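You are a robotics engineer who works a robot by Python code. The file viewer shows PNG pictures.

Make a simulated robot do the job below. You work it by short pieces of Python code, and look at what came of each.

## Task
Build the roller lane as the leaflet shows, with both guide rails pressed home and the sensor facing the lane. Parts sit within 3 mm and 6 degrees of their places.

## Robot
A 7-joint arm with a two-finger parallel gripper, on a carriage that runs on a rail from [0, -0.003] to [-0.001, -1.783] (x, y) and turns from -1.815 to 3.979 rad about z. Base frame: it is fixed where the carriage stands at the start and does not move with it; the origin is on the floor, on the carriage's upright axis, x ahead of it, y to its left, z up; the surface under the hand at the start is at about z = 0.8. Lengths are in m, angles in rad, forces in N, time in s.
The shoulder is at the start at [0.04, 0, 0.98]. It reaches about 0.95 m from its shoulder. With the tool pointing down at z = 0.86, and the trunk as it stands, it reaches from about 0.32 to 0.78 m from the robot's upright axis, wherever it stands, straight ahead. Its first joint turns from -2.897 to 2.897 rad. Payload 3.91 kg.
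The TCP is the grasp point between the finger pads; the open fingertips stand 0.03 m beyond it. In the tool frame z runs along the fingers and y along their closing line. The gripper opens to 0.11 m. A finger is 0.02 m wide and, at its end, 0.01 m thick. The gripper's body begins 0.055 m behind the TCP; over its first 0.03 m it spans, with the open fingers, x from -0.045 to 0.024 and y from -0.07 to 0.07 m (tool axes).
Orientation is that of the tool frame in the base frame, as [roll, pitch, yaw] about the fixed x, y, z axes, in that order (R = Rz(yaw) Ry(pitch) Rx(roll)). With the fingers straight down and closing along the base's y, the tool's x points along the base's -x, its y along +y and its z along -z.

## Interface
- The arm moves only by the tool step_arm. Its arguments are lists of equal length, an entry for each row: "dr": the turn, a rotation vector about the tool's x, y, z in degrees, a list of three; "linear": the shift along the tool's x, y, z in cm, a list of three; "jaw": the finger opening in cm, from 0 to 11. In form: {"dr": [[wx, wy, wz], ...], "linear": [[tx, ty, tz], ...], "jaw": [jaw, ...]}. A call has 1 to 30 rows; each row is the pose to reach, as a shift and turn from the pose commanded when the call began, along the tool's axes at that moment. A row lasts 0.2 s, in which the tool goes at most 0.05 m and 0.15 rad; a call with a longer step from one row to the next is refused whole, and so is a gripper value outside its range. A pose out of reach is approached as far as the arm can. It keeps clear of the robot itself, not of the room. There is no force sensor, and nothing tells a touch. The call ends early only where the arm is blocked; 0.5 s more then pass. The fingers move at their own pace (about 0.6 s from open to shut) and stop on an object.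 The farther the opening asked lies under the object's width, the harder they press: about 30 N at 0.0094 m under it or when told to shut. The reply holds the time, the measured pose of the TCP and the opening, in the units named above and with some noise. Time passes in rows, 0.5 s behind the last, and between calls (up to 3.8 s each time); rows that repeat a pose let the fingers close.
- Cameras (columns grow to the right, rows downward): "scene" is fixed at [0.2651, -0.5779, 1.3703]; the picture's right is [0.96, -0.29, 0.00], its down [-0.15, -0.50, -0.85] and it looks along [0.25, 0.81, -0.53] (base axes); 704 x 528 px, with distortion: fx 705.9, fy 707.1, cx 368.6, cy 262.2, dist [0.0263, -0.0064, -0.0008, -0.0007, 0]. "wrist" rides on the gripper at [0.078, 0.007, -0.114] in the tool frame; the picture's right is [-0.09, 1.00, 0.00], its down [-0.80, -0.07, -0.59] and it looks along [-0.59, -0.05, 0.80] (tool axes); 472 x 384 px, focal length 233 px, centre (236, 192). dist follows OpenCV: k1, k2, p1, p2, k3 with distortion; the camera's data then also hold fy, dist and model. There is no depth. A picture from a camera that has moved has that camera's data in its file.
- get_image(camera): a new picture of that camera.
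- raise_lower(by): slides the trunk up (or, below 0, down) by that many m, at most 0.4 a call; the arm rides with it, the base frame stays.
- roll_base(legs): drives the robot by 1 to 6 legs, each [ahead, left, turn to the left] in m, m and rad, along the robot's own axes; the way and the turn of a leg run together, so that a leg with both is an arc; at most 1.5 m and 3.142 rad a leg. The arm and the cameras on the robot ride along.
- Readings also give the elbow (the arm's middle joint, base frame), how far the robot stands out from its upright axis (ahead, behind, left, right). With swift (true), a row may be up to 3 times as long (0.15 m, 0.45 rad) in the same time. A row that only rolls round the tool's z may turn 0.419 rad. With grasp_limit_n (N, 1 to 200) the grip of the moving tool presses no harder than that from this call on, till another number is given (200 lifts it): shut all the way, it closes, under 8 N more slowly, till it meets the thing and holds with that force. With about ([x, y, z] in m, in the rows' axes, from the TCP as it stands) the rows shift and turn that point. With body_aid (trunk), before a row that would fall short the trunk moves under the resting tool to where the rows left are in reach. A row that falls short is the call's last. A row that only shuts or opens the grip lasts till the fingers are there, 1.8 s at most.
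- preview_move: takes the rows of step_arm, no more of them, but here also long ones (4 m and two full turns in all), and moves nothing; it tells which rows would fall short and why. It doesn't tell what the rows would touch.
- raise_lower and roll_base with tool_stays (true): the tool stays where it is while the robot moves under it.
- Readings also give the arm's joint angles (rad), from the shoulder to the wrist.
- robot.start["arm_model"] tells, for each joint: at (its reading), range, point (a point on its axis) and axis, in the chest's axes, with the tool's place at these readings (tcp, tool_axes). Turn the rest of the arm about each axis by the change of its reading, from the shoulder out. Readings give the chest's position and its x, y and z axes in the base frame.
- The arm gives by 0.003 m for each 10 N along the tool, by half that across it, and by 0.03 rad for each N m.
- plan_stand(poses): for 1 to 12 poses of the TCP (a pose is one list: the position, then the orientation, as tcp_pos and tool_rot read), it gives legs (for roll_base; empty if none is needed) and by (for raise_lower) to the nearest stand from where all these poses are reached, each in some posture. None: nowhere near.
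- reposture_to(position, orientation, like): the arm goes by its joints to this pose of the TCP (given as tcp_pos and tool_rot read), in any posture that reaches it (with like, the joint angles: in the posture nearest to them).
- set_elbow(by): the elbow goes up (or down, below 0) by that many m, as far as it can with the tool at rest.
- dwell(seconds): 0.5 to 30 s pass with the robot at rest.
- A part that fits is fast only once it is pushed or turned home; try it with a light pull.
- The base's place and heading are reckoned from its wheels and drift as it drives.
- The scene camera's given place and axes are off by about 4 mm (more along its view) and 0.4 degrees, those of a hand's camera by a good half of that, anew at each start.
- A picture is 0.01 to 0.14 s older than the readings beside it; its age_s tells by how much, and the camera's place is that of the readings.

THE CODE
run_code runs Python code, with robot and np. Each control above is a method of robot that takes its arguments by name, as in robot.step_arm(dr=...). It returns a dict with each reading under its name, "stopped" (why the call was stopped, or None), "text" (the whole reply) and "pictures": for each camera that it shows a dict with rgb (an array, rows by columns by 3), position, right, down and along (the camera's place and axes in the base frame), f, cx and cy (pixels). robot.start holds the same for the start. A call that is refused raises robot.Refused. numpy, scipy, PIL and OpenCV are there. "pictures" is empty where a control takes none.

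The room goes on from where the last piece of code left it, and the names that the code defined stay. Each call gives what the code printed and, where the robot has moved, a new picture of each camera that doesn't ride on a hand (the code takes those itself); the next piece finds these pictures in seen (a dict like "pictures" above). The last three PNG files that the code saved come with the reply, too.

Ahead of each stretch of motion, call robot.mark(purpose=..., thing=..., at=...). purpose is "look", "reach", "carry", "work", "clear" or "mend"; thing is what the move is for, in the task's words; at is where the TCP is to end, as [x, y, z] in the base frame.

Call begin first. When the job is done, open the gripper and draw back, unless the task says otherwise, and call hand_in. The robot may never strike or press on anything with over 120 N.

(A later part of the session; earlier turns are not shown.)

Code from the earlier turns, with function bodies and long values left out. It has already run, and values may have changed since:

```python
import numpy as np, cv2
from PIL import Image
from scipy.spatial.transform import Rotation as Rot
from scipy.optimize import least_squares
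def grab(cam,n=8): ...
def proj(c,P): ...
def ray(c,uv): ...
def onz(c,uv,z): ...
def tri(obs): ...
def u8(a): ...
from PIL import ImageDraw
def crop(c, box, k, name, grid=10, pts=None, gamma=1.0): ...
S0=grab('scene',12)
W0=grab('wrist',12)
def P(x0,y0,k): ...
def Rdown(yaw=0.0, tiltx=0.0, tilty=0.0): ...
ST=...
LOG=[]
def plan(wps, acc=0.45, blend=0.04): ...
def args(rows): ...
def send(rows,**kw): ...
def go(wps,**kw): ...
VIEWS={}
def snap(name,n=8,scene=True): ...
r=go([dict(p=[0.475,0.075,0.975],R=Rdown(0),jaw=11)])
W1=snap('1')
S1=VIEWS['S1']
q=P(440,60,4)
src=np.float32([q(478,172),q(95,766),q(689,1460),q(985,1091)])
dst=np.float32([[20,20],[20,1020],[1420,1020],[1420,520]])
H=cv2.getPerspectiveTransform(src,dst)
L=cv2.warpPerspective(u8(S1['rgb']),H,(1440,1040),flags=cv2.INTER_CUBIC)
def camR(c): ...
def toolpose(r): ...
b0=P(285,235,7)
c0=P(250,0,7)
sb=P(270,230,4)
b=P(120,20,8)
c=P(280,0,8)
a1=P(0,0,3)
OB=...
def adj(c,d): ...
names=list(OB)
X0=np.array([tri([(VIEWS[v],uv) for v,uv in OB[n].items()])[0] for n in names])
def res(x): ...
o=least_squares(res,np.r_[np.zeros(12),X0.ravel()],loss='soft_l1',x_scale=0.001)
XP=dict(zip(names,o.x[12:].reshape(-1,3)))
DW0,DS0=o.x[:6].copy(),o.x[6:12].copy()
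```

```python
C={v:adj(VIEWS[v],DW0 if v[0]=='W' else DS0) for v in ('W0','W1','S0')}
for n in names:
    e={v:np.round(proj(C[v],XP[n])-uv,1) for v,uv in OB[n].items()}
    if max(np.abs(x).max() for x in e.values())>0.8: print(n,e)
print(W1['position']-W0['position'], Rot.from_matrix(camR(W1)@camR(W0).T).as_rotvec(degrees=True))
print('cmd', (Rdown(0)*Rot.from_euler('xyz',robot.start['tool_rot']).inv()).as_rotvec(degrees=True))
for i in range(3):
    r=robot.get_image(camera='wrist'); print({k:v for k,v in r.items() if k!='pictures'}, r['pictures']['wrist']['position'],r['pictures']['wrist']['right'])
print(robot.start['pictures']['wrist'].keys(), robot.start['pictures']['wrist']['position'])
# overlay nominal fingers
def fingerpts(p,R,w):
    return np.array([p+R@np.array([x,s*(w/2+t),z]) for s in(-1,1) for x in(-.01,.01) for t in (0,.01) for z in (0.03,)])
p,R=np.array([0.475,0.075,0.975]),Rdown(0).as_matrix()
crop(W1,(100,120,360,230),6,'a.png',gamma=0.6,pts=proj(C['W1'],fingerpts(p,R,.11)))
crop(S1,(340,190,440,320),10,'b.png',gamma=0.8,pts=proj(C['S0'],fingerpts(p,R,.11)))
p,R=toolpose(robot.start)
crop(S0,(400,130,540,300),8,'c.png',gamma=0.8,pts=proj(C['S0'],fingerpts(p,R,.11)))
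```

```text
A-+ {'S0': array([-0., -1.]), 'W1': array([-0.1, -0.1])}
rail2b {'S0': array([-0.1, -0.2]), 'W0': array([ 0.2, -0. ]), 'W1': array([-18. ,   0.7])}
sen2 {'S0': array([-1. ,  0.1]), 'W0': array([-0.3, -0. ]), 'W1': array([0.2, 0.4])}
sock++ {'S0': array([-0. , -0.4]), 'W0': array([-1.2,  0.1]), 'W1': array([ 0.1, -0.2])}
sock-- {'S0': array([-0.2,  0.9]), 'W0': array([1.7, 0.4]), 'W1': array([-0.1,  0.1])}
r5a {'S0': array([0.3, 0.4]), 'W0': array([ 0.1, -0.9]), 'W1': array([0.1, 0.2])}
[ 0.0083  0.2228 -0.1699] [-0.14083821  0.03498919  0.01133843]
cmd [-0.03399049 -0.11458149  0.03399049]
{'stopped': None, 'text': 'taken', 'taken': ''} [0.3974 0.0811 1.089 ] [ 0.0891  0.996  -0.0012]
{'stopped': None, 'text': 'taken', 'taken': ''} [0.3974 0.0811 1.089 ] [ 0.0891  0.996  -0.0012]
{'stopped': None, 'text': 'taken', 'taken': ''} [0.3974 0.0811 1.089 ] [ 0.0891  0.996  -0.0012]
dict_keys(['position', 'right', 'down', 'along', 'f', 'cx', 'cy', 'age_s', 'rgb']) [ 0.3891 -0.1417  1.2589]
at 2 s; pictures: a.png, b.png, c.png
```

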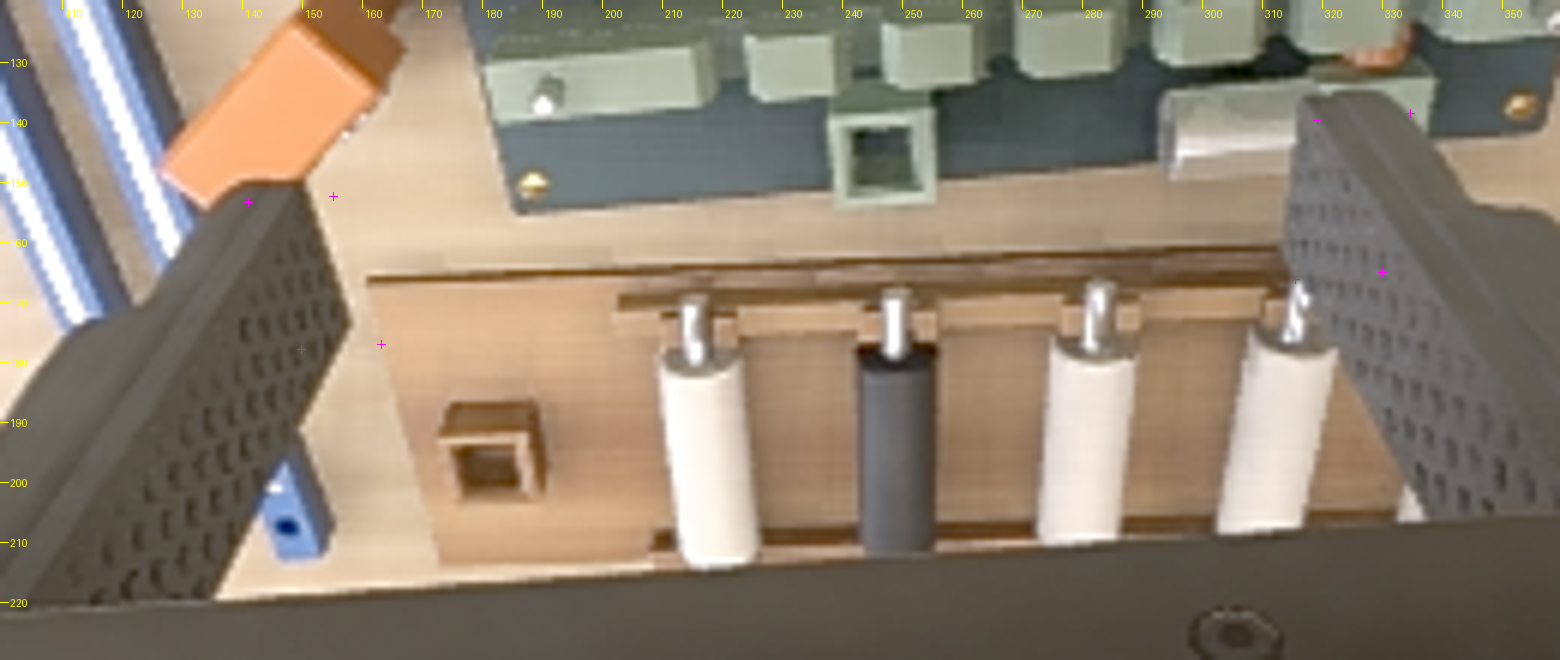

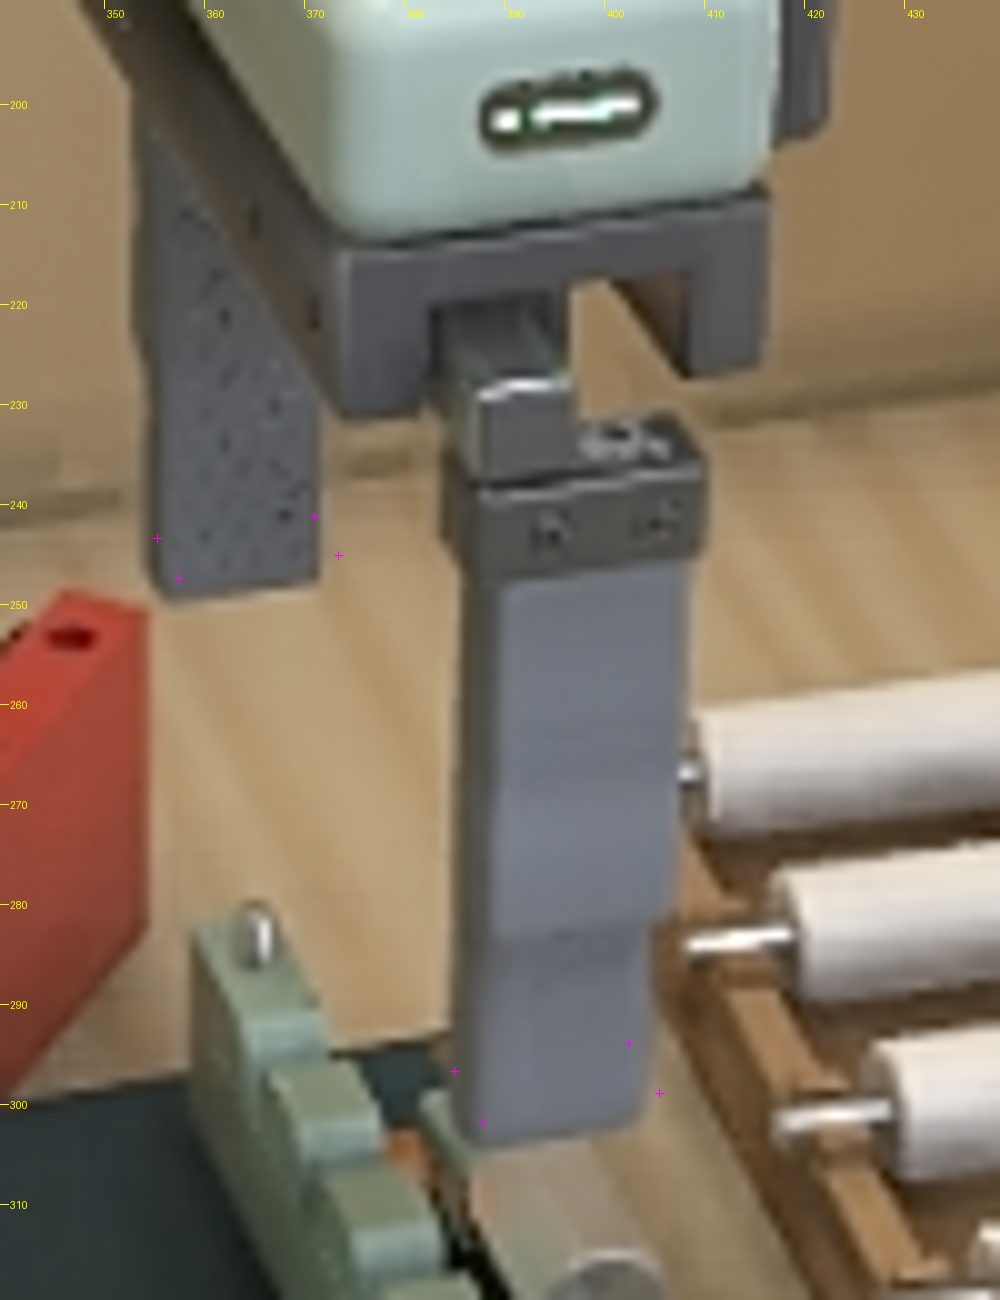

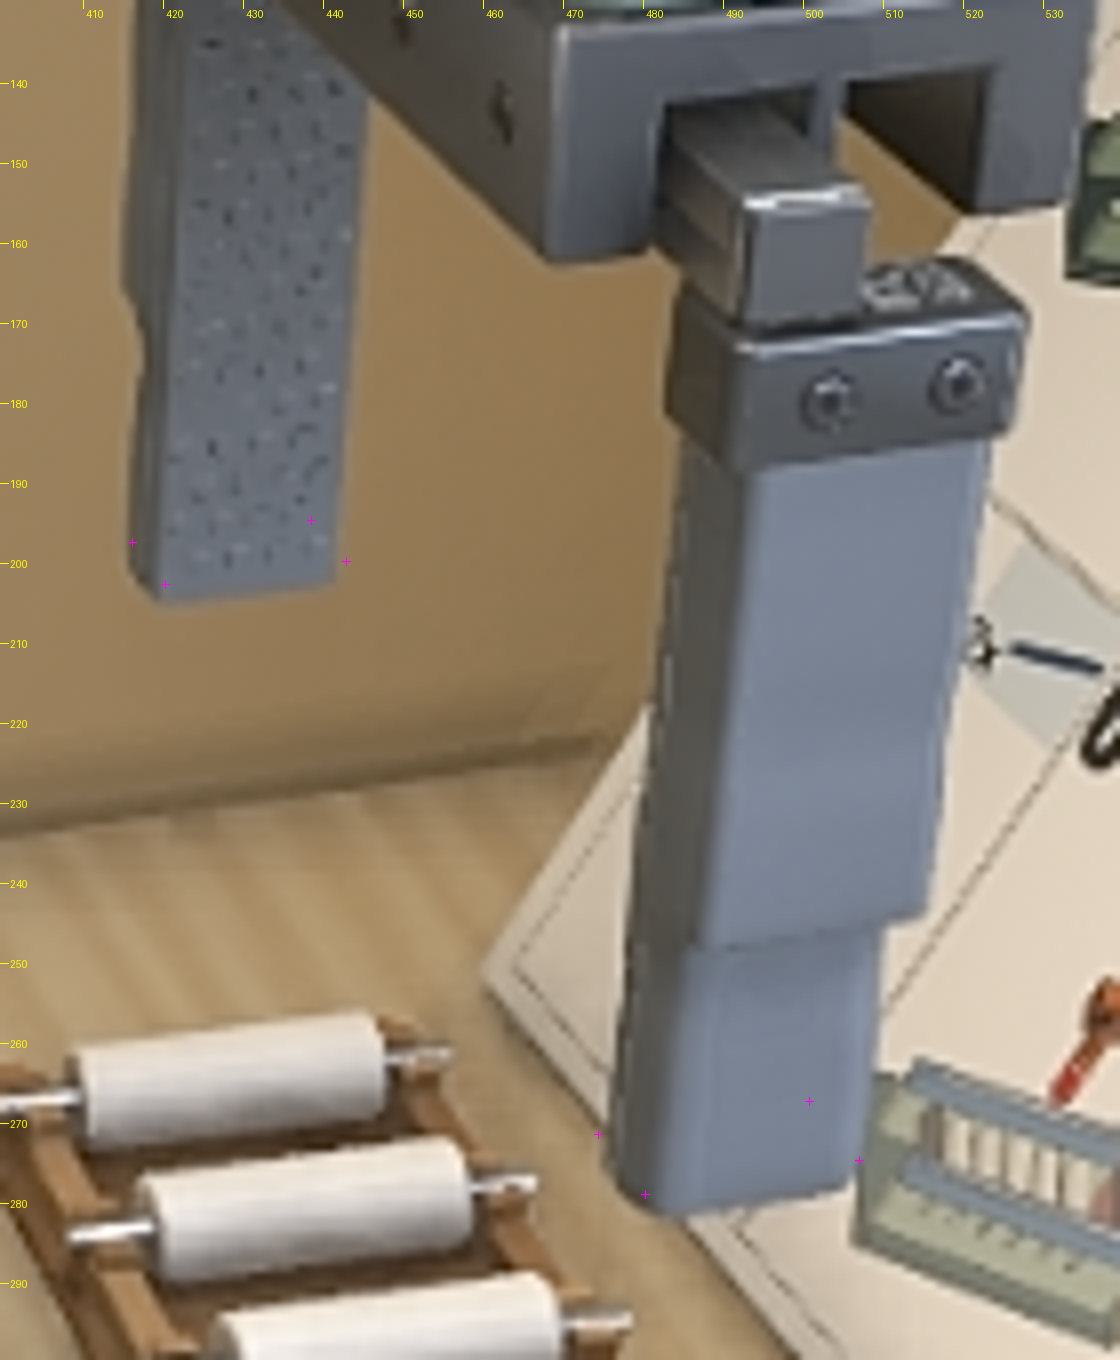

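```python
open('fit.py','w').write(r'''
from scipy.ndimage import map_coordinates, gaussian_filter
MOUNT_P=np.array([0.0776,0.0063,-0.1142]); _p,_R=toolpose(W0['read']); _p1,_R1=toolpose(W1['read'])
MOUNT_R=Rot.from_matrix([_R.T@camR(W0),_R1.T@camR(W1)]).mean().as_matrix()
def tool_from_cam(c):
    R=camR(c)@MOUNT_R.T; return np.array(c['position'])-R@MOUNT_P,R
def Rz(a): return np.array([[np.cos(a),-np.sin(a),0],[np.sin(a),np.cos(a),0],[0,0,1.]])
class Geo:
    def __init__(s,cam): s.Q=[];s.T=[];s.tag=[];s.solids=[];s.cam=np.array(cam['position']);s.o=np.zeros(3);s.R=np.eye(3);s.name=''
    def frame(s,o,R,name): s.o=np.array(o,float);s.R=R;s.name=name
    def add(s,Q,T): s.Q.append(Q@s.R.T+s.o);s.T.append(T@s.R.T);s.tag+= [s.name]*len(Q)
    def seg(s,a,b,n,m=0.12):
        a=np.array(a,float);b=np.array(b,float);t=np.linspace(m,1-m,n)[:,None]
        s.add(a+(b-a)*t,np.tile((b-a)/np.linalg.norm(b-a),(n,1)))
    def rect(s,x0,x1,y0,y1,z,nx,ny):
        if nx: s.seg([x0,y0,z],[x1,y0,z],nx,max(.04,1/(nx+2)));s.seg([x0,y1,z],[x1,y1,z],nx,max(.04,1/(nx+2)))
        if ny: s.seg([x0,y0,z],[x0,y1,z],ny,max(.04,1/(ny+2)));s.seg([x1,y0,z],[x1,y1,z],ny,max(.04,1/(ny+2)))
    def verts(s,x0,x1,y0,y1,z0,z1,n):
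        for x in(x0,x1):
            for y in(y0,y1): s.seg([x,y,z0],[x,y,z1],n,max(.08,1/(n+2)))
    def box(s,x0,x1,y0,y1,z0,z1): s.solids.append(('b',s.o,s.R,np.array([x0,y0,z0]),np.array([x1,y1,z1])))
    def circ(s,c,ax,r,n):
        e=np.eye(3);a,b=e[(ax+1)%3],e[(ax+2)%3];t=(np.arange(n)+.5)*2*np.pi/n
        s.add(np.array(c)+r*(np.cos(t)[:,None]*a+np.sin(t)[:,None]*b),-np.sin(t)[:,None]*a+np.cos(t)[:,None]*b)
    def sil(s,c,ax,r,h0,h1,n):
        e=np.eye(3)[ax];c=np.array(c,float);d=s.R.T@(s.cam-s.o)-c;d=d-(d@e)*e;D=np.linalg.norm(d);d=d/D;k=np.cross(e,d);ca=min(r/D,.99);sa=np.sqrt(1-ca*ca)
        for g in(-1,1):
            p=c+r*(ca*d+g*sa*k);s.seg(p+h0*e,p+h1*e,n)
    def cyl(s,c,ax,r,h0,h1): s.solids.append(('c',s.o,s.R,np.array(c,float),ax,r,h0,h1))
    def visible(s,Q,eps=0.00025):
        vis=np.ones(len(Q),bool)
        for S in s.solids:
            o=(s.cam-S[1])@S[2];d=(Q-s.cam)@S[2];d=np.where(np.abs(d)<1e-12,1e-12,d)
            if S[0]=='b':
                a=(S[3]+eps-o)/d;b=(S[4]-eps-o)/d;t0=np.minimum(a,b).max(1);t1=np.maximum(a,b).min(1)
            else:
                _,_,_,c,ax,r,h0,h1=S;o=o-c;ii=[i for i in range(3) if i!=ax]
                A=(d[:,ii]**2).sum(1);B=d[:,ii]@o[ii];Cc=o[ii]@o[ii]-(r-eps)**2;disc=B*B-A*Cc;q=np.sqrt(np.maximum(disc,0))
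                a=(h0+eps-o[ax])/d[:,ax];b=(h1-eps-o[ax])/d[:,ax]
                t0=np.maximum((-B-q)/A,np.minimum(a,b));t1=np.minimum((-B+q)/A,np.maximum(a,b));t1=np.where(disc>0,t1,-1)
            vis&=~((t0<t1)&(t0<1)&(t1>0))
        return vis
PAR={};PRI={}
def par(n,v,s,keep=False):
    if keep and n in PAR: return
    PAR[n]=float(v);PRI[n]=(float(v),s)
def vec(p,n,k=6): return np.array([p[n+str(i)] for i in range(k)])
def viewtool(p,v):
    c=VIEWS['W'+v[1:]];tp,tR=tool_from_cam(c);e=vec(p,'e'+v[1:]+'_')
    return tp+e[:3],Rot.from_rotvec(e[3:]).as_matrix()@tR
def viewcam(p,v):
    c=VIEWS[v]
    if v[0]=='S': return adj(c,vec(p,'ds'))
    tp,tR=viewtool(p,v);c=dict(c);c['position']=tp+tR@MOUNT_P;c['right'],c['down'],c['along']=(tR@MOUNT_R).T
    c['f']=c['f']*(1+p['wf']);return adj(c,vec(p,'dw'))
def fingerframe(p,v):
    tp,tR=viewtool(p,v);f=vec(p,'ft');return tp+tR@f[:3],tR@Rot.from_rotvec(f[3:]).as_matrix()
def regview(n,state,jaw=None,sp=0.0002,sr=0.0005):
    for i in range(6): par('e%s_%d'%(n,i),0,sp if i<3 else sr)
    par('jaw'+n,VIEWS['W'+n]['read']['grip_width'] if jaw is None else jaw,0.0003)
    STATE[n]=dict(state)
STATE={}
def partframe(p,v,part):
    st=STATE[v[1:]][part]
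    if st is None: return None
    g=vec(p,st+'_');R=Rz(g[5])@Rot.from_rotvec([g[3],g[4],0]).as_matrix()
    if st.startswith('H'):
        o,F=fingerframe(p,v);F=F@np.diag([-1.,1,-1]);return o+F@g[:3],F@R
    return g[:3],R
def pose(n,x,y,z,yaw,sp=0.003,sz=0.002,sr=1e-4,sy=0.05,rx=0,ry=0):
    for i,(a,s) in enumerate(zip((x,y,z,rx,ry,yaw),(sp,sp,sz,sr,sr,sy))): par(n+'_%d'%i,a,s)
def build(p,v,cam):
    G=Geo(cam);zt=p['zt'];zp=p['zp'];zw=p['zw']
    G.frame([p['lx'],p['ly'],0],Rz(p['lyaw']),'plate')
    G.rect(p['pu0'],p['pu1'],-p['pv'],p['pv'],zp,14,24) if False else None
    G.box(p['pu0'],p['pu1'],-p['pv'],p['pv'],zt-.01,zp)
    cl=G.R.T@(G.cam-G.o)
    for (a,b,front) in (([p['pu0'],-p['pv']],[p['pu0'],p['pv']],cl[0]<p['pu0']),([p['pu1'],-p['pv']],[p['pu1'],p['pv']],cl[0]>p['pu1']),([p['pu0'],-p['pv']],[p['pu1'],-p['pv']],cl[1]<-p['pv']),([p['pu0'],p['pv']],[p['pu1'],p['pv']],cl[1]>p['pv'])):
        z=zt if front else zp;G.seg(a+[z],b+[z],16,.05)
    G.name='screw'
    for u in(p['su0'],p['su1']):
        for w in(-p['sv'],p['sv']): G.circ([u,w,p['zscr']],2,p['rscr'],8)
    for g in(-1,1):
        u0,u1=g*p['wc']-p['wt'],g*p['wc']+p['wt'];G.name='wall'
        sv=[p['s0']+i*p['pitch'] for i in range(6)];ed=[-p['wl']]+[x for s_ in sv for x in(s_-p['sw'],s_+p['sw'])]+[p['wl']]
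        G.box(u0,u1,-p['wl'],p['wl'],zp,zw-.011)
        for i in range(7):
            G.rect(u0,u1,ed[2*i],ed[2*i+1],zw,3,3 if 0<i<6 else 6);G.box(u0,u1,ed[2*i],ed[2*i+1],zp,zw)
            G.box(u0,u1,ed[2*i]-(.0025 if i else 0),ed[2*i+1]+(.0025 if i<6 else 0),zp,zw-.003)
        G.verts(u0,u1,-p['wl'],p['wl'],zp,zw,6)
        G.name='pin'
        for w in(-1,1): G.cyl([g*p['wc'],w*p['pinv'],zw],2,.003,0,.008)
        G.sil([g*p['spu'],p['spv'],zp],2,p['spr'],.004,.017,5);G.cyl([g*p['spu'],p['spv'],zp],2,.003,0,.021)
    G.name='socket';a,b,so,si=p['ku'],p['kv'],p['ko'],p['ki']
    G.rect(a-so,a+so,b-so,b+so,p['kz'],5,5);G.rect(a-si,a+si,b-si,b+si,p['kz'],4,4);G.verts(a-so,a+so,b-so,b+so,zp,p['kz'],4);G.box(a-so,a+so,b-so,b+so,zp,p['kz'])
    G.box(.055,.075,.025,.085,zp,zp+.02)
    for part in STATE[v[1:]]:
        fr=partframe(p,v,part)
        if fr is None: continue
        G.frame(fr[0],fr[1],part)
        if part.startswith('rol'):
            r=p['rrd'] if part=='rol1' else p['rr'];h=p['rh']
            G.sil([0,0,0],0,r,-h,h,12);G.cyl([0,0,0],0,r,-h,h);G.circ([-h,0,0],0,r,20);G.circ([h,0,0],0,r,20);G.cyl([0,0,0],0,.003,-p['ra'],p['ra'])
            if part=='rol1': G.cyl([0,0,0],0,.009,.046,.054)
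        elif part.startswith('rail'):
            l,w,h=p['al'],p['aw'],p['ah']
            G.rect(-l,l,-w,w,0,30,3);G.rect(-l,l,-w,w,-h,30,3);G.verts(-l,l,-w,w,-h,0,3);G.box(-l,l,-w,w,-h,0)
            for g in(-1,1): G.circ([g*p['pinv'],0,0],2,p['ahr'],10)
        elif part=='stop':
            l,w,h=p['tl'],p['tw'],p['th']
            G.rect(-l,l,-w,w,0,12,4);G.rect(-l,l,-w,w,-h,12,4);G.verts(-l,l,-w,w,-h,0,12);G.box(-l,l,-w,w,-h,0);G.box(-l+.004,l-.004,w,w+.003,-.02,-.002)
            for g in(-1,1): G.circ([g*p['spu'],0,0],2,p['thr'],10)
        elif part=='sen':
            l,w,h,q,H=p['nl'],p['nw'],p['nh'],p['nq'],p['nH'];oy=p['noy']
            G.rect(-l,l,-w+oy,w+oy,0,10,5);G.rect(-l,l,-w+oy,w+oy,-h,10,5);G.verts(-l,l,-w+oy,w+oy,-h,0,5);G.box(-l,l,-w+oy,w+oy,-h,0)
            G.rect(-q,q,-q,q,-H,3,3);G.verts(-q,q,-q,q,-H,-h,12);G.box(-q,q,-q,q,-H,-h)
    o,F=fingerframe(p,v);G.frame(o,F,'finger');j=p['jaw'+v[1:]]/2+p['fj'];fw=p['fw'];fz=p['fz'];ft=0.01
    cl=F.T@(G.cam-o)
    for g in(-1,1):
        y0,y1=sorted([g*j,g*(j+ft)]);G.box(-fw,fw,y0,y1,-.06,fz)
        y0,y1=sorted([g*j,g*(j+ft+.004)]);G.box(-fw-.002,fw+.002,y0,y1,-.06,.006)
        if g*cl[1]<j:   # inner face seen
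            G.seg([-fw,g*j,fz],[fw,g*j,fz],8)
            if v[0]=='W': G.seg([-fw,g*j,fz],[-fw,g*j,0.008],8)
            else:
                G.seg([-fw,g*j,fz],[-fw,g*j,0.008],8) if cl[0]>0 else G.seg([fw,g*j,fz],[fw,g*j,0.008],8)
        elif v[0]=='S':
            G.seg([-fw,g*(j+p['fth']),fz],[fw,g*(j+p['fth']),fz],8,.25)
        sx=1 if cl[0]>0 else -1
        G.seg([sx*fw,g*j,fz],[sx*fw,g*(j+.007),fz],5,.2)
        if v[0]=='S' and g*cl[1]>j: G.seg([sx*fw,g*j,fz],[sx*fw,g*j,0.008],8)
    G.box(-.045,.0255,-.072,.072,-.2,-.054)
    return G
def findedges(p,v,rad,thr=10,skip=()):
    cam=viewcam(p,v);G=build(p,v,cam);Q=np.vstack(G.Q);T=np.vstack(G.T);tag=np.array(G.tag)
    vis=G.visible(Q)&((Q-cam['position'])@cam['along']>0.03)
    uv=proj(cam,Q);t=proj(cam,Q+T*1e-4)-uv;tl=np.linalg.norm(t,axis=1);t/=tl[:,None]+1e-12;n=np.c_[-t[:,1],t[:,0]]
    img=VIEWS[v]['rgb'];Hh,Ww=img.shape[:2]
    vis&=(uv[:,0]>3)&(uv[:,0]<Ww-4)&(uv[:,1]>3)&(uv[:,1]<Hh-4)&~np.isin(tag,list(skip))
    idx=np.where(vis)[0];s=np.arange(-rad-.5,rad+.51,.1)
    if 'lin' not in VIEWS[v]: VIEWS[v]['lin']=np.stack([gaussian_filter(img[...,k],0.45) for k in range(3)],-1)
    im=VIEWS[v]['lin'];prof=0
    for a in(-.7,0,.7):
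        X=uv[idx,None,:]+s[None,:,None]*n[idx,None,:]+a*t[idx,None,:]
        prof=prof+np.stack([map_coordinates(im[...,k],[X[...,1],X[...,0]],order=3,mode='nearest') for k in range(3)],-1)/3
    g=np.linalg.norm(prof[:,10:]-prof[:,:-10],axis=-1);sc=s[5:-5]
    pk=np.zeros_like(g,bool);pk[:,1:-1]=(g[:,1:-1]>=g[:,:-2])&(g[:,1:-1]>g[:,2:])
    score=np.where(pk,g*np.exp(-.5*(sc/(rad*.8))**2),0);k=score.argmax(1);ar=np.arange(len(idx));ok=(score[ar,k]>0)&(g[ar,k]>thr)
    k=np.clip(k,1,g.shape[1]-2);a,b,c_=g[ar,k-1],g[ar,k],g[ar,k+1];off=sc[k]+.1*np.clip(.5*(a-c_)/(a-2*b+c_-1e-9),-1,1)
    w=np.clip(b/35,0.3,1)
    return dict(idx=idx[ok],n=n[idx][ok],tgt=(uv[idx]+off[:,None]*n[idx])[ok],w=w[ok],tag=tag[idx][ok],off=off[ok],uv=uv[idx],N=len(Q))
PTS=[]
def fit(views,free=None,rads=(2.5,1.5,1.2),skip={},extra=None,verbose=True,sig=0.45):
    names=[n for n in PAR if (free is None or any(n==f or (f.endswith('*') and n.startswith(f[:-1])) for f in free))]
    ids={v[1:] for v in views}
    names=[n for n in names if not((n[0]=='e' and n[1:].rsplit('_',1)[0] not in ids) or (n.startswith('jaw') and n[3:] not in ids))]
    mu=np.array([PRI[n][0] for n in names]);sg=np.array([PRI[n][1] for n in names])
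    for rad in rads:
        E={v:findedges(PAR,v,rad*(1 if v[0]=='W' else .8),skip=skip.get(v,())) for v in views}
        def rv(p,v):
            cam=viewcam(p,v);Q=np.vstack(build(p,v,cam).Q);e=E[v]
            if len(Q)!=e['N']: return np.zeros(len(e['idx']))
            return ((proj(cam,Q[e['idx']])-e['tgt'])*e['n']).sum(1)*e['w']/sig
        for it in range(2):
            Js=[];rs=[]
            for v in views:
                p=Rec(PAR);r0=rv(p,v);J=np.zeros((len(r0),len(names)))
                for i,n in enumerate(names):
                    if n in p.used:
                        q=dict(PAR);q[n]+=1e-6;J[:,i]=(rv(q,v)-r0)/1e-6
                Js.append(J);rs.append(r0)
            J=np.vstack(Js);r0=np.concatenate(rs);x=np.array([PAR[n] for n in names]);dx=np.zeros(len(x))
            Ax=np.zeros((0,len(x)));bx=np.zeros(0)
            if extra:
                bx=extra(PAR);Ax=np.zeros((len(bx),len(x)))
                for i,n in enumerate(names):
                    q=dict(PAR);q[n]+=1e-6;Ax[:,i]=(extra(q)-bx)/1e-6
            for k in range(10):
                r=r0+J@dx;w=1/(1+(r/(.8*rad/1.2))**2)
                Hs=(J*w[:,None]).T@J+np.diag(1/sg**2)+Ax.T@Ax;dx=-np.linalg.solve(Hs,(J*w[:,None]).T@r0+(x-mu)/sg**2+Ax.T@bx)
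            for n,a in zip(names,x+dx): PAR[n]=float(a)
    global SD;SD=dict(zip(names,np.sqrt(np.diag(np.linalg.inv(Hs)))))
    if verbose:
        for v in views:
            e=findedges(PAR,v,1.2,skip=skip.get(v,()));print(v,len(e['off']),'/',len(e['uv']),'mad',np.round(np.median(np.abs(e['off'])),2),{t:(int((e['tag']==t).sum()),round(float(np.median(np.abs(e['off'][e['tag']==t]))),2)) for t in sorted(set(map(str,e['tag'])))})
    return names
class Rec(dict):
    def __init__(s,d): super().__init__(d);s.used=set()
    def __getitem__(s,k): s.used.add(k);return dict.__getitem__(s,k)
def show(names):
    print('; '.join('%s %.2f(%.2f)'%(n,PAR[n]*1e3,SD.get(n,0)*1e3) for n in PAR if any(n==f or (f.endswith('*') and n.startswith(f[:-1])) for f in names)))
def overlay(v,box,k,name,gamma=.8,extra=None):
    cam=viewcam(PAR,v);G=build(PAR,v,cam);Q=np.vstack(G.Q);uv=proj(cam,Q[G.visible(Q)&((Q-cam['position'])@cam['along']>0.03)])
    im=crop(VIEWS[v],box,k,name,gamma=gamma,pts=None if extra is None else proj(cam,np.array(extra)),grid=10 if k>4 else 20);d=ImageDraw.Draw(im)
    for u,w in uv:
        X,Y=(u-box[0]+.5)*k-.5,(w-box[1]+.5)*k-.5;d.ellipse([X-1,Y-1,X+1,Y+1],fill=(255,0,255))
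    im.save(name)
''')
exec(open('fit.py').read())
# first hand-eye with finger corner points
cw=adj(W1,DW0)
for X,Y in [b(683,305),b(788,293),b(903,282),b(1006,265),b(1123,260),b(1224,245),b(1350,235),c(178,380),c(298,372),c(412,355),c(532,345),c(642,330)]:
    print(np.round(onz(cw,(X,Y),0.8373)*1e3,1),end=' ')
cs=adj(S0,DS0);print()
for uv in [sb(771,530),sb(957,505),sb(722,441),sb(897,418),sb(677,360),sb(846,338),sb(562,148),sb(710,132),sb(997,500),sb(972,407)]: print(np.round(onz(cs,uv,0.816)*1e3,1),end=' ')
```

```text
[423.6  49.1 837.3] [423.4  61.5 837.3] [423.4  75.1 837.3] [422.7  87.2 837.3] [423.4 100.7 837.3] [422.9 112.4 837.3] [423.1 126.8 837.3] [422.7 139.1 837.3] [423.  152.7 837.3] [422.5 165.4 837.3] [422.6 178.8 837.3] [422.2 190.9 837.3] 
[573.7  38.  816. ] [634.4  33.5 816. ] [575.9  83.7 816. ] [635.5  79.5 816. ] [578.1 128.9 816. ] [638.  125.2 816. ] [585.6 266.9 816. ] [643.6 262.7 816. ] [647.6  32.3 816. ] [661.7  78.3 816. ]
at 2 s; pictures: none, as the robot has not moved
```

```python
OB['rail1b']['W1']=OB['rail2b'].pop('W1')
fa=P(100,120,6);fc=P(400,130,8);fb=P(340,190,10)
FO=[('W1',[.01,-.055,.03],fa(302,181)),('W1',[-.01,-.055,.03],fa(351,323)),('W1',[.01,.055,.03],fa(1299,94)),('W1',[-.01,.055,.03],fa(1283,248)),
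('S0',[.01,.055,.03],fc(160,605)),('S0',[-.01,.055,.03],fc(337,582)),('S1',[.01,.055,.03],fb(165,602)),('S1',[-.01,.055,.03],fb(320,580))]
names=list(OB);X0=np.array([XP[n] for n in names])
def res2(x):
    r=[res(x)]
    for v,q,uv in FO:
        tp,tR=tool_from_cam(VIEWS['W'+v[1:]]); r.append((proj(adj(VIEWS[v],x[:6] if v[0]=='W' else x[6:12]),tp+tR@np.array(q))-uv)/0.5)
    return np.concatenate(r)
o=least_squares(res2,np.r_[DW0,DS0,X0.ravel()],loss='soft_l1',x_scale=0.001)
print(np.round(o.x[:12]*1e3,2),np.sqrt(np.mean(o.fun**2)),np.round(o.fun[-16:]*.5,2))
XP=dict(zip(names,o.x[12:].reshape(-1,3)));DW0,DS0=o.x[:6].copy(),o.x[6:12].copy()
for n in names: print(n,np.round(XP[n]*1e3,1),end='; ')
for i in range(6):
    par('dw%d'%i,0,.003 if i<3 else .005);PAR['dw%d'%i]=DW0[i];par('ds%d'%i,0,.005 if i<3 else .008);PAR['ds%d'%i]=DS0[i];par('ft%d'%i,0,.0004 if i<3 else .001)
par('wf',0,.001)
ctr=np.mean([XP[k] for k in('pinA-','pinA+','pinB+','pinB-')],0);dz=XP['A--'][2]-.8373
for n,v,s in [('zt',.7996+dz,.002),('zp',.8046+dz,.002),('zw',.8373+dz,.002),('zscr',.8052+dz,.002),('rscr',.003,.0005),('lx',ctr[0],.002),('ly',ctr[1],.002),('lyaw',.004,.01),('pu0',-.057,.002),('pu1',.0775,.002),('pv',.114,.002),('su0',-.051,.002),('su1',.0715,.002),('sv',.108,.002),
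 ('wc',.0368,.001),('wt',.006,.001),('wl',.1033,.002),('s0',-.0574,.002),('pitch',.026,.0005),('sw',.006,.001),('pinv',.0918,.001),('spu',.016,.001),('spv',-.0908,.002),('spr',.003,.0005),('ku',.0638,.002),('kv',-.0296,.002),('ko',.0105,.001),('ki',.007,.001),('kz',.8225+dz,.003),
 ('rr',.010,.001),('rrd',.009,.001),('rh',.029,.002),('ra',.044,.002),('al',.103,.002),('aw',.006,.001),('ah',.013,.002),('ahr',.0035,.0005),('tl',.0285,.002),('tw',.0065,.001),('th',.055,.003),('thr',.0035,.0005),
 ('nl',.019,.001),('nw',.008,.001),('nh',.02,.003),('nq',.006,.001),('nH',.072,.003),('noy',0,.001),('fj',0,.0003),('fw',.01,.0004),('fz',.03,.0003),('fth',.01,.001)]: par(n,v,s)
ty=np.arctan2(-(XP['r5a']-XP['r0a'])[0],(XP['r5a']-XP['r0a'])[1])
for i in range(6):
    q=XP['r0a']+(XP['r5a']-XP['r0a'])*i/5+.044*np.array([np.cos(ty),np.sin(ty),0]);pose('rol%d'%i+'T',q[0],q[1],q[2],ty)
for k in '12':
    A,B=XP['rail'+k+'a'],XP['rail'+k+'b'];q=(A+B)/2;pose('rail'+k+'T',*q,np.arctan2(*(B-A)[1::-1]))
A,B=XP['sth1'],XP['sth2'];pose('stopT',*(A+B)/2,np.arctan2(*(B-A)[1::-1]))
A,B=XP['sen1']+XP['sen2'],XP['sen3']+XP['sen4'];pose('senT',*(A+B)/4,np.arctan2(*(B-A)[1::-1]))
CUR={k:k+'T' for k in ['rol%d'%i for i in range(6)]+['rail1','rail2','stop','sen']}
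regview('0',CUR,.11);regview('1',CUR,.11)
def cons(p):
    z=np.array([p['rol%dT_2'%i] for i in range(6)]);ya=np.array([p['rol%dT_5'%i] for i in range(6)])
    return np.r_[(z-z.mean())/.0001,(ya-ya.mean())/.005,(p['rail1T_2']-p['ah']-p['zt'])/.0002,(p['rail2T_2']-p['ah']-p['zt'])/.0002,(p['stopT_2']-p['th']-p['zt'])/.0002,(p['senT_2']-p['nH']-p['zt'])/.0002]
import time;t=time.time()
fit(['W0','W1','S0','S1'],extra=cons,rads=(2,1.5,1.2));print(time.time()-t)
show(list(PAR))
overlay('W1',(50,0,460,230),4,'a.png');overlay('S1',(285,190,575,500),5,'b.png');overlay('W0',(250,0,472,200),7,'c.png')
```

```text
[ 2.8   1.66  2.07  0.14  0.62 -3.18  1.8  -7.01 -2.46  4.09 -0.69 -9.79] 0.8057271573191618 [ 0.34 -1.47  0.55 -0.03 -0.51 -0.01 -1.21  1.26 -0.45 -0.19  0.19 -0.25
 -0.23 -0.13  0.15 -0.17]
scr-- [412.2   7.2 805.5]; scr+- [534.5   7.3 805.5]; scr++ [534.1 222.5 805.6]; scr-+ [411.4 222.8 805.6]; A-- [420.2  11.7 837.8]; A+- [432.4  11.7 837.8]; A-+ [419.6 218.3 837.8]; B-+ [493.2 217.6 837.8]; B+- [505.7  12.3 837.8]; pinA- [426.5  23.2 845.4]; pinA+ [425.8 206.5 845.4]; pinB+ [499.  206.3 845.3]; pinB- [499.8  23.4 845.3]; sp1 [447.2  24.2 826.8]; sp2 [478.8  24.3 826.9]; rail1a [438.  -72.9 813. ]; rail1b [621.6 -74.4 812.9]; rail2a [ 437.  -100.5  813. ]; rail2b [ 620.9 -103.5  813. ]; sen1 [471.3  -6.6 871.8]; sen2 [483.8   3.8 871.9]; sen3 [507.5 -26.9 871.8]; sen4 [495.1 -36.8 871.9]; senb [481.8 -15.4 799.8]; st1 [466.3 230.7 854.8]; st2 [502.9 274.4 854.8]; st3 [492.7 283.1 854.8]; sth1 [469.5 244.9 854.9]; sth2 [490.  269.3 854.9]; stb [456.2 239.8 799.8]; tray-- [557.6 -37.9 801.3]; tray-+ [572.5 296.  801.1]; sock++ [537.5  96.  822.8]; sock-+ [516.6  96.5 822.8]; sock-- [516.   74.9 822.8]; sock+- [536.9  74.9 822.8]; r0a [561.5  40.3 816.4]; r1a [563.9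  86.4 816.5]; r2a [565.6 132.2 816.5]; r5a [571.4 269.2 816.5]; W0 1007 / 1026 mad 0.17 {'finger': (42, 0.12), 'pin': (18, 0.23), 'plate': (47, 0.08), 'rail1': (127, 0.26), 'rail2': (129, 0.21), 'rol0': (25, 0.19), 'rol1': (42, 0.12), 'rol2': (51, 0.09), 'rol3': (53, 0.18), 'rol4': (53, 0.15), 'rol5': (50, 0.12), 'screw': (20, 0.24), 'sen': (88, 0.25), 'socket': (47, 0.13), 'stop': (16, 0.06), 'wall': (199, 0.14)}
W1 888 / 920 mad 0.13 {'finger': (41, 0.11), 'pin': (20, 0.22), 'plate': (53, 0.09), 'rail1': (89, 0.09), 'rail2': (78, 0.1), 'rol0': (38, 0.29), 'rol1': (37, 0.15), 'rol2': (37, 0.19), 'rol3': (33, 0.15), 'rol5': (15, 0.29), 'screw': (30, 0.21), 'sen': (72, 0.19), 'socket': (42, 0.16), 'stop': (102, 0.11), 'wall': (201, 0.13)}
S0 1121 / 1153 mad 0.1 {'finger': (34, 0.14), 'pin': (20, 0.12), 'plate': (51, 0.07), 'rail1': (128, 0.09), 'rail2': (128, 0.1), 'rol0': (50, 0.11), 'rol1': (47, 0.19), 'rol2': (54, 0.12), 'rol3': (53, 0.16), 'rol4': (53, 0.1), 'rol5': (53, 0.1), 'screw': (22, 0.14), 'sen': (98, 0.17), 'socket': (44, 0.13), 'stop': (95, 0.09), 'wall': (191, 0.08)}
S1 1116 / 1144 mad 0.1 {'finger': (33, 0.1), 'pin': (20, 0.11), 'plate': (51, 0.06), 'rail1': (127, 0.09), 'rail2': (128, 0.1), 'rol0': (50, 0.1), 'rol1': (48, 0.18), 'rol2': (54, 0.13), 'rol3': (53, 0.16), 'rol4': (52, 0.1), 'rol5': (44, 0.08), 'screw': (21, 0.12), 'sen': (99, 0.17), 'socket': (43, 0.14), 'stop': (93, 0.09), 'wall': (200, 0.08)}
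50.44585657119751
dw0 2.60(0.41); ds0 0.90(0.70); ft0 0.01(0.36); dw1 1.29(0.40); ds1 -4.92(0.61); ft1 -0.05(0.36); dw2 1.11(0.49); ds2 -1.21(0.89); ft2 0.40(0.34); dw3 -1.88(0.76); ds3 7.00(0.60); ft3 1.20(0.90); dw4 0.23(0.93); ds4 0.41(0.82); ft4 0.01(0.99); dw5 -1.62(0.84); ds5 -10.45(0.81); ft5 -1.32(0.86); wf -0.45(0.86); zt 800.78(0.42); zp 805.64(0.47); zw 838.02(0.40); zscr 806.42(0.44); rscr 2.82(0.08); lx 462.79(0.41); ly 115.07(0.43); lyaw 1.19(1.02); pu0 -57.65(0.10); pu1 79.03(0.19); pv 114.12(0.19); su0 -50.97(0.15); su1 71.96(0.19); sv 107.83(0.17); wc 36.86(0.05); wt 6.01(0.03); wl 103.56(0.18); s0 -57.69(0.15); pitch 25.93(0.04); sw 6.34(0.05); pinv 91.76(0.13); spu 15.98(0.07); spv -90.23(0.23); spr 2.81(0.07); ku 63.93(0.13); kv -29.87(0.16); ko 10.53(0.07); ki 7.57(0.10); kz 823.98(0.43); rr 9.86(0.03); rrd 9.79(0.08); rh 29.26(0.06); ra 44.00(2.00); al 103.61(0.13); aw 6.06(0.03); ah 13.21(0.08); ahr 3.25(0.05); tl 28.66(0.16); tw 6.86(0.05); th 55.09(0.23); thr 3.41(0.08); nl 19.42(0.08); nw 8.81(0.07); nh 20.39(0.21); nq 5.73(0.06); nH 72.35(0.24); noy 0.18(0.13); fj 0.70(0.14); fw 9.71(0.06); fz 30.23(0.28); fth 9.22(0.33); rol0T_0 605.02(0.44); rol0T_1 38.12(0.43); rol0T_2 816.97(0.41); rol0T_3 0.00(0.10); rol0T_4 -0.00(0.10); rol0T_5 -39.68(4.00); rol1T_0 607.81(0.45); rol1T_1 84.08(0.44); rol1T_2 816.93(0.41); rol1T_3 -0.00(0.10); rol1T_4 -0.00(0.10); rol1T_5 -43.13(4.25); rol2T_0 609.07(0.45); rol2T_1 130.09(0.46); rol2T_2 816.90(0.42); rol2T_3 0.00(0.10); rol2T_4 -0.00(0.10); rol2T_5 -42.11(3.98); rol3T_0 611.20(0.47); rol3T_1 175.84(0.49); rol3T_2 816.89(0.42); rol3T_3 0.00(0.10); rol3T_4 0.00(0.10); rol3T_5 -42.56(4.21); rol4T_0 613.53(0.49); rol4T_1 221.58(0.54); rol4T_2 816.91(0.42); rol4T_3 0.00(0.10); rol4T_4 -0.00(0.10); rol4T_5 -40.86(4.63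); rol5T_0 615.32(0.51); rol5T_1 267.33(0.57); rol5T_2 816.91(0.42); rol5T_3 -0.00(0.10); rol5T_4 -0.00(0.10); rol5T_5 -41.89(4.67); rail1T_0 529.46(0.43); rail1T_1 -73.71(0.41); rail1T_2 813.92(0.41); rail1T_3 -0.00(0.10); rail1T_4 0.01(0.10); rail1T_5 -8.73(1.26); rail2T_0 528.45(0.44); rail2T_1 -101.98(0.42); rail2T_2 813.90(0.41); rail2T_3 0.00(0.10); rail2T_4 0.00(0.10); rail2T_5 -16.40(1.29); stopT_0 479.76(0.47); stopT_1 257.00(0.55); stopT_2 855.84(0.44); stopT_3 -0.00(0.10); stopT_4 0.00(0.10); stopT_5 873.73(2.56); senT_0 488.90(0.41); senT_1 -17.14(0.40); senT_2 873.18(0.40); senT_3 0.00(0.10); senT_4 0.00(0.10); senT_5 -935.84(4.36); e0_0 -0.26(0.18); e0_1 -0.13(0.18); e0_2 -0.24(0.18); e0_3 -0.38(0.43); e0_4 0.57(0.44); e0_5 0.42(0.39); jaw0 110.21(0.22); e1_0 0.26(0.17); e1_1 0.13(0.18); e1_2 0.14(0.17); e1_3 0.07(0.44); e1_4 -0.58(0.44); e1_5 -0.08(0.39); jaw1 110.14(0.22)
at 2 s; pictures: a.png, b.png, c.png
```

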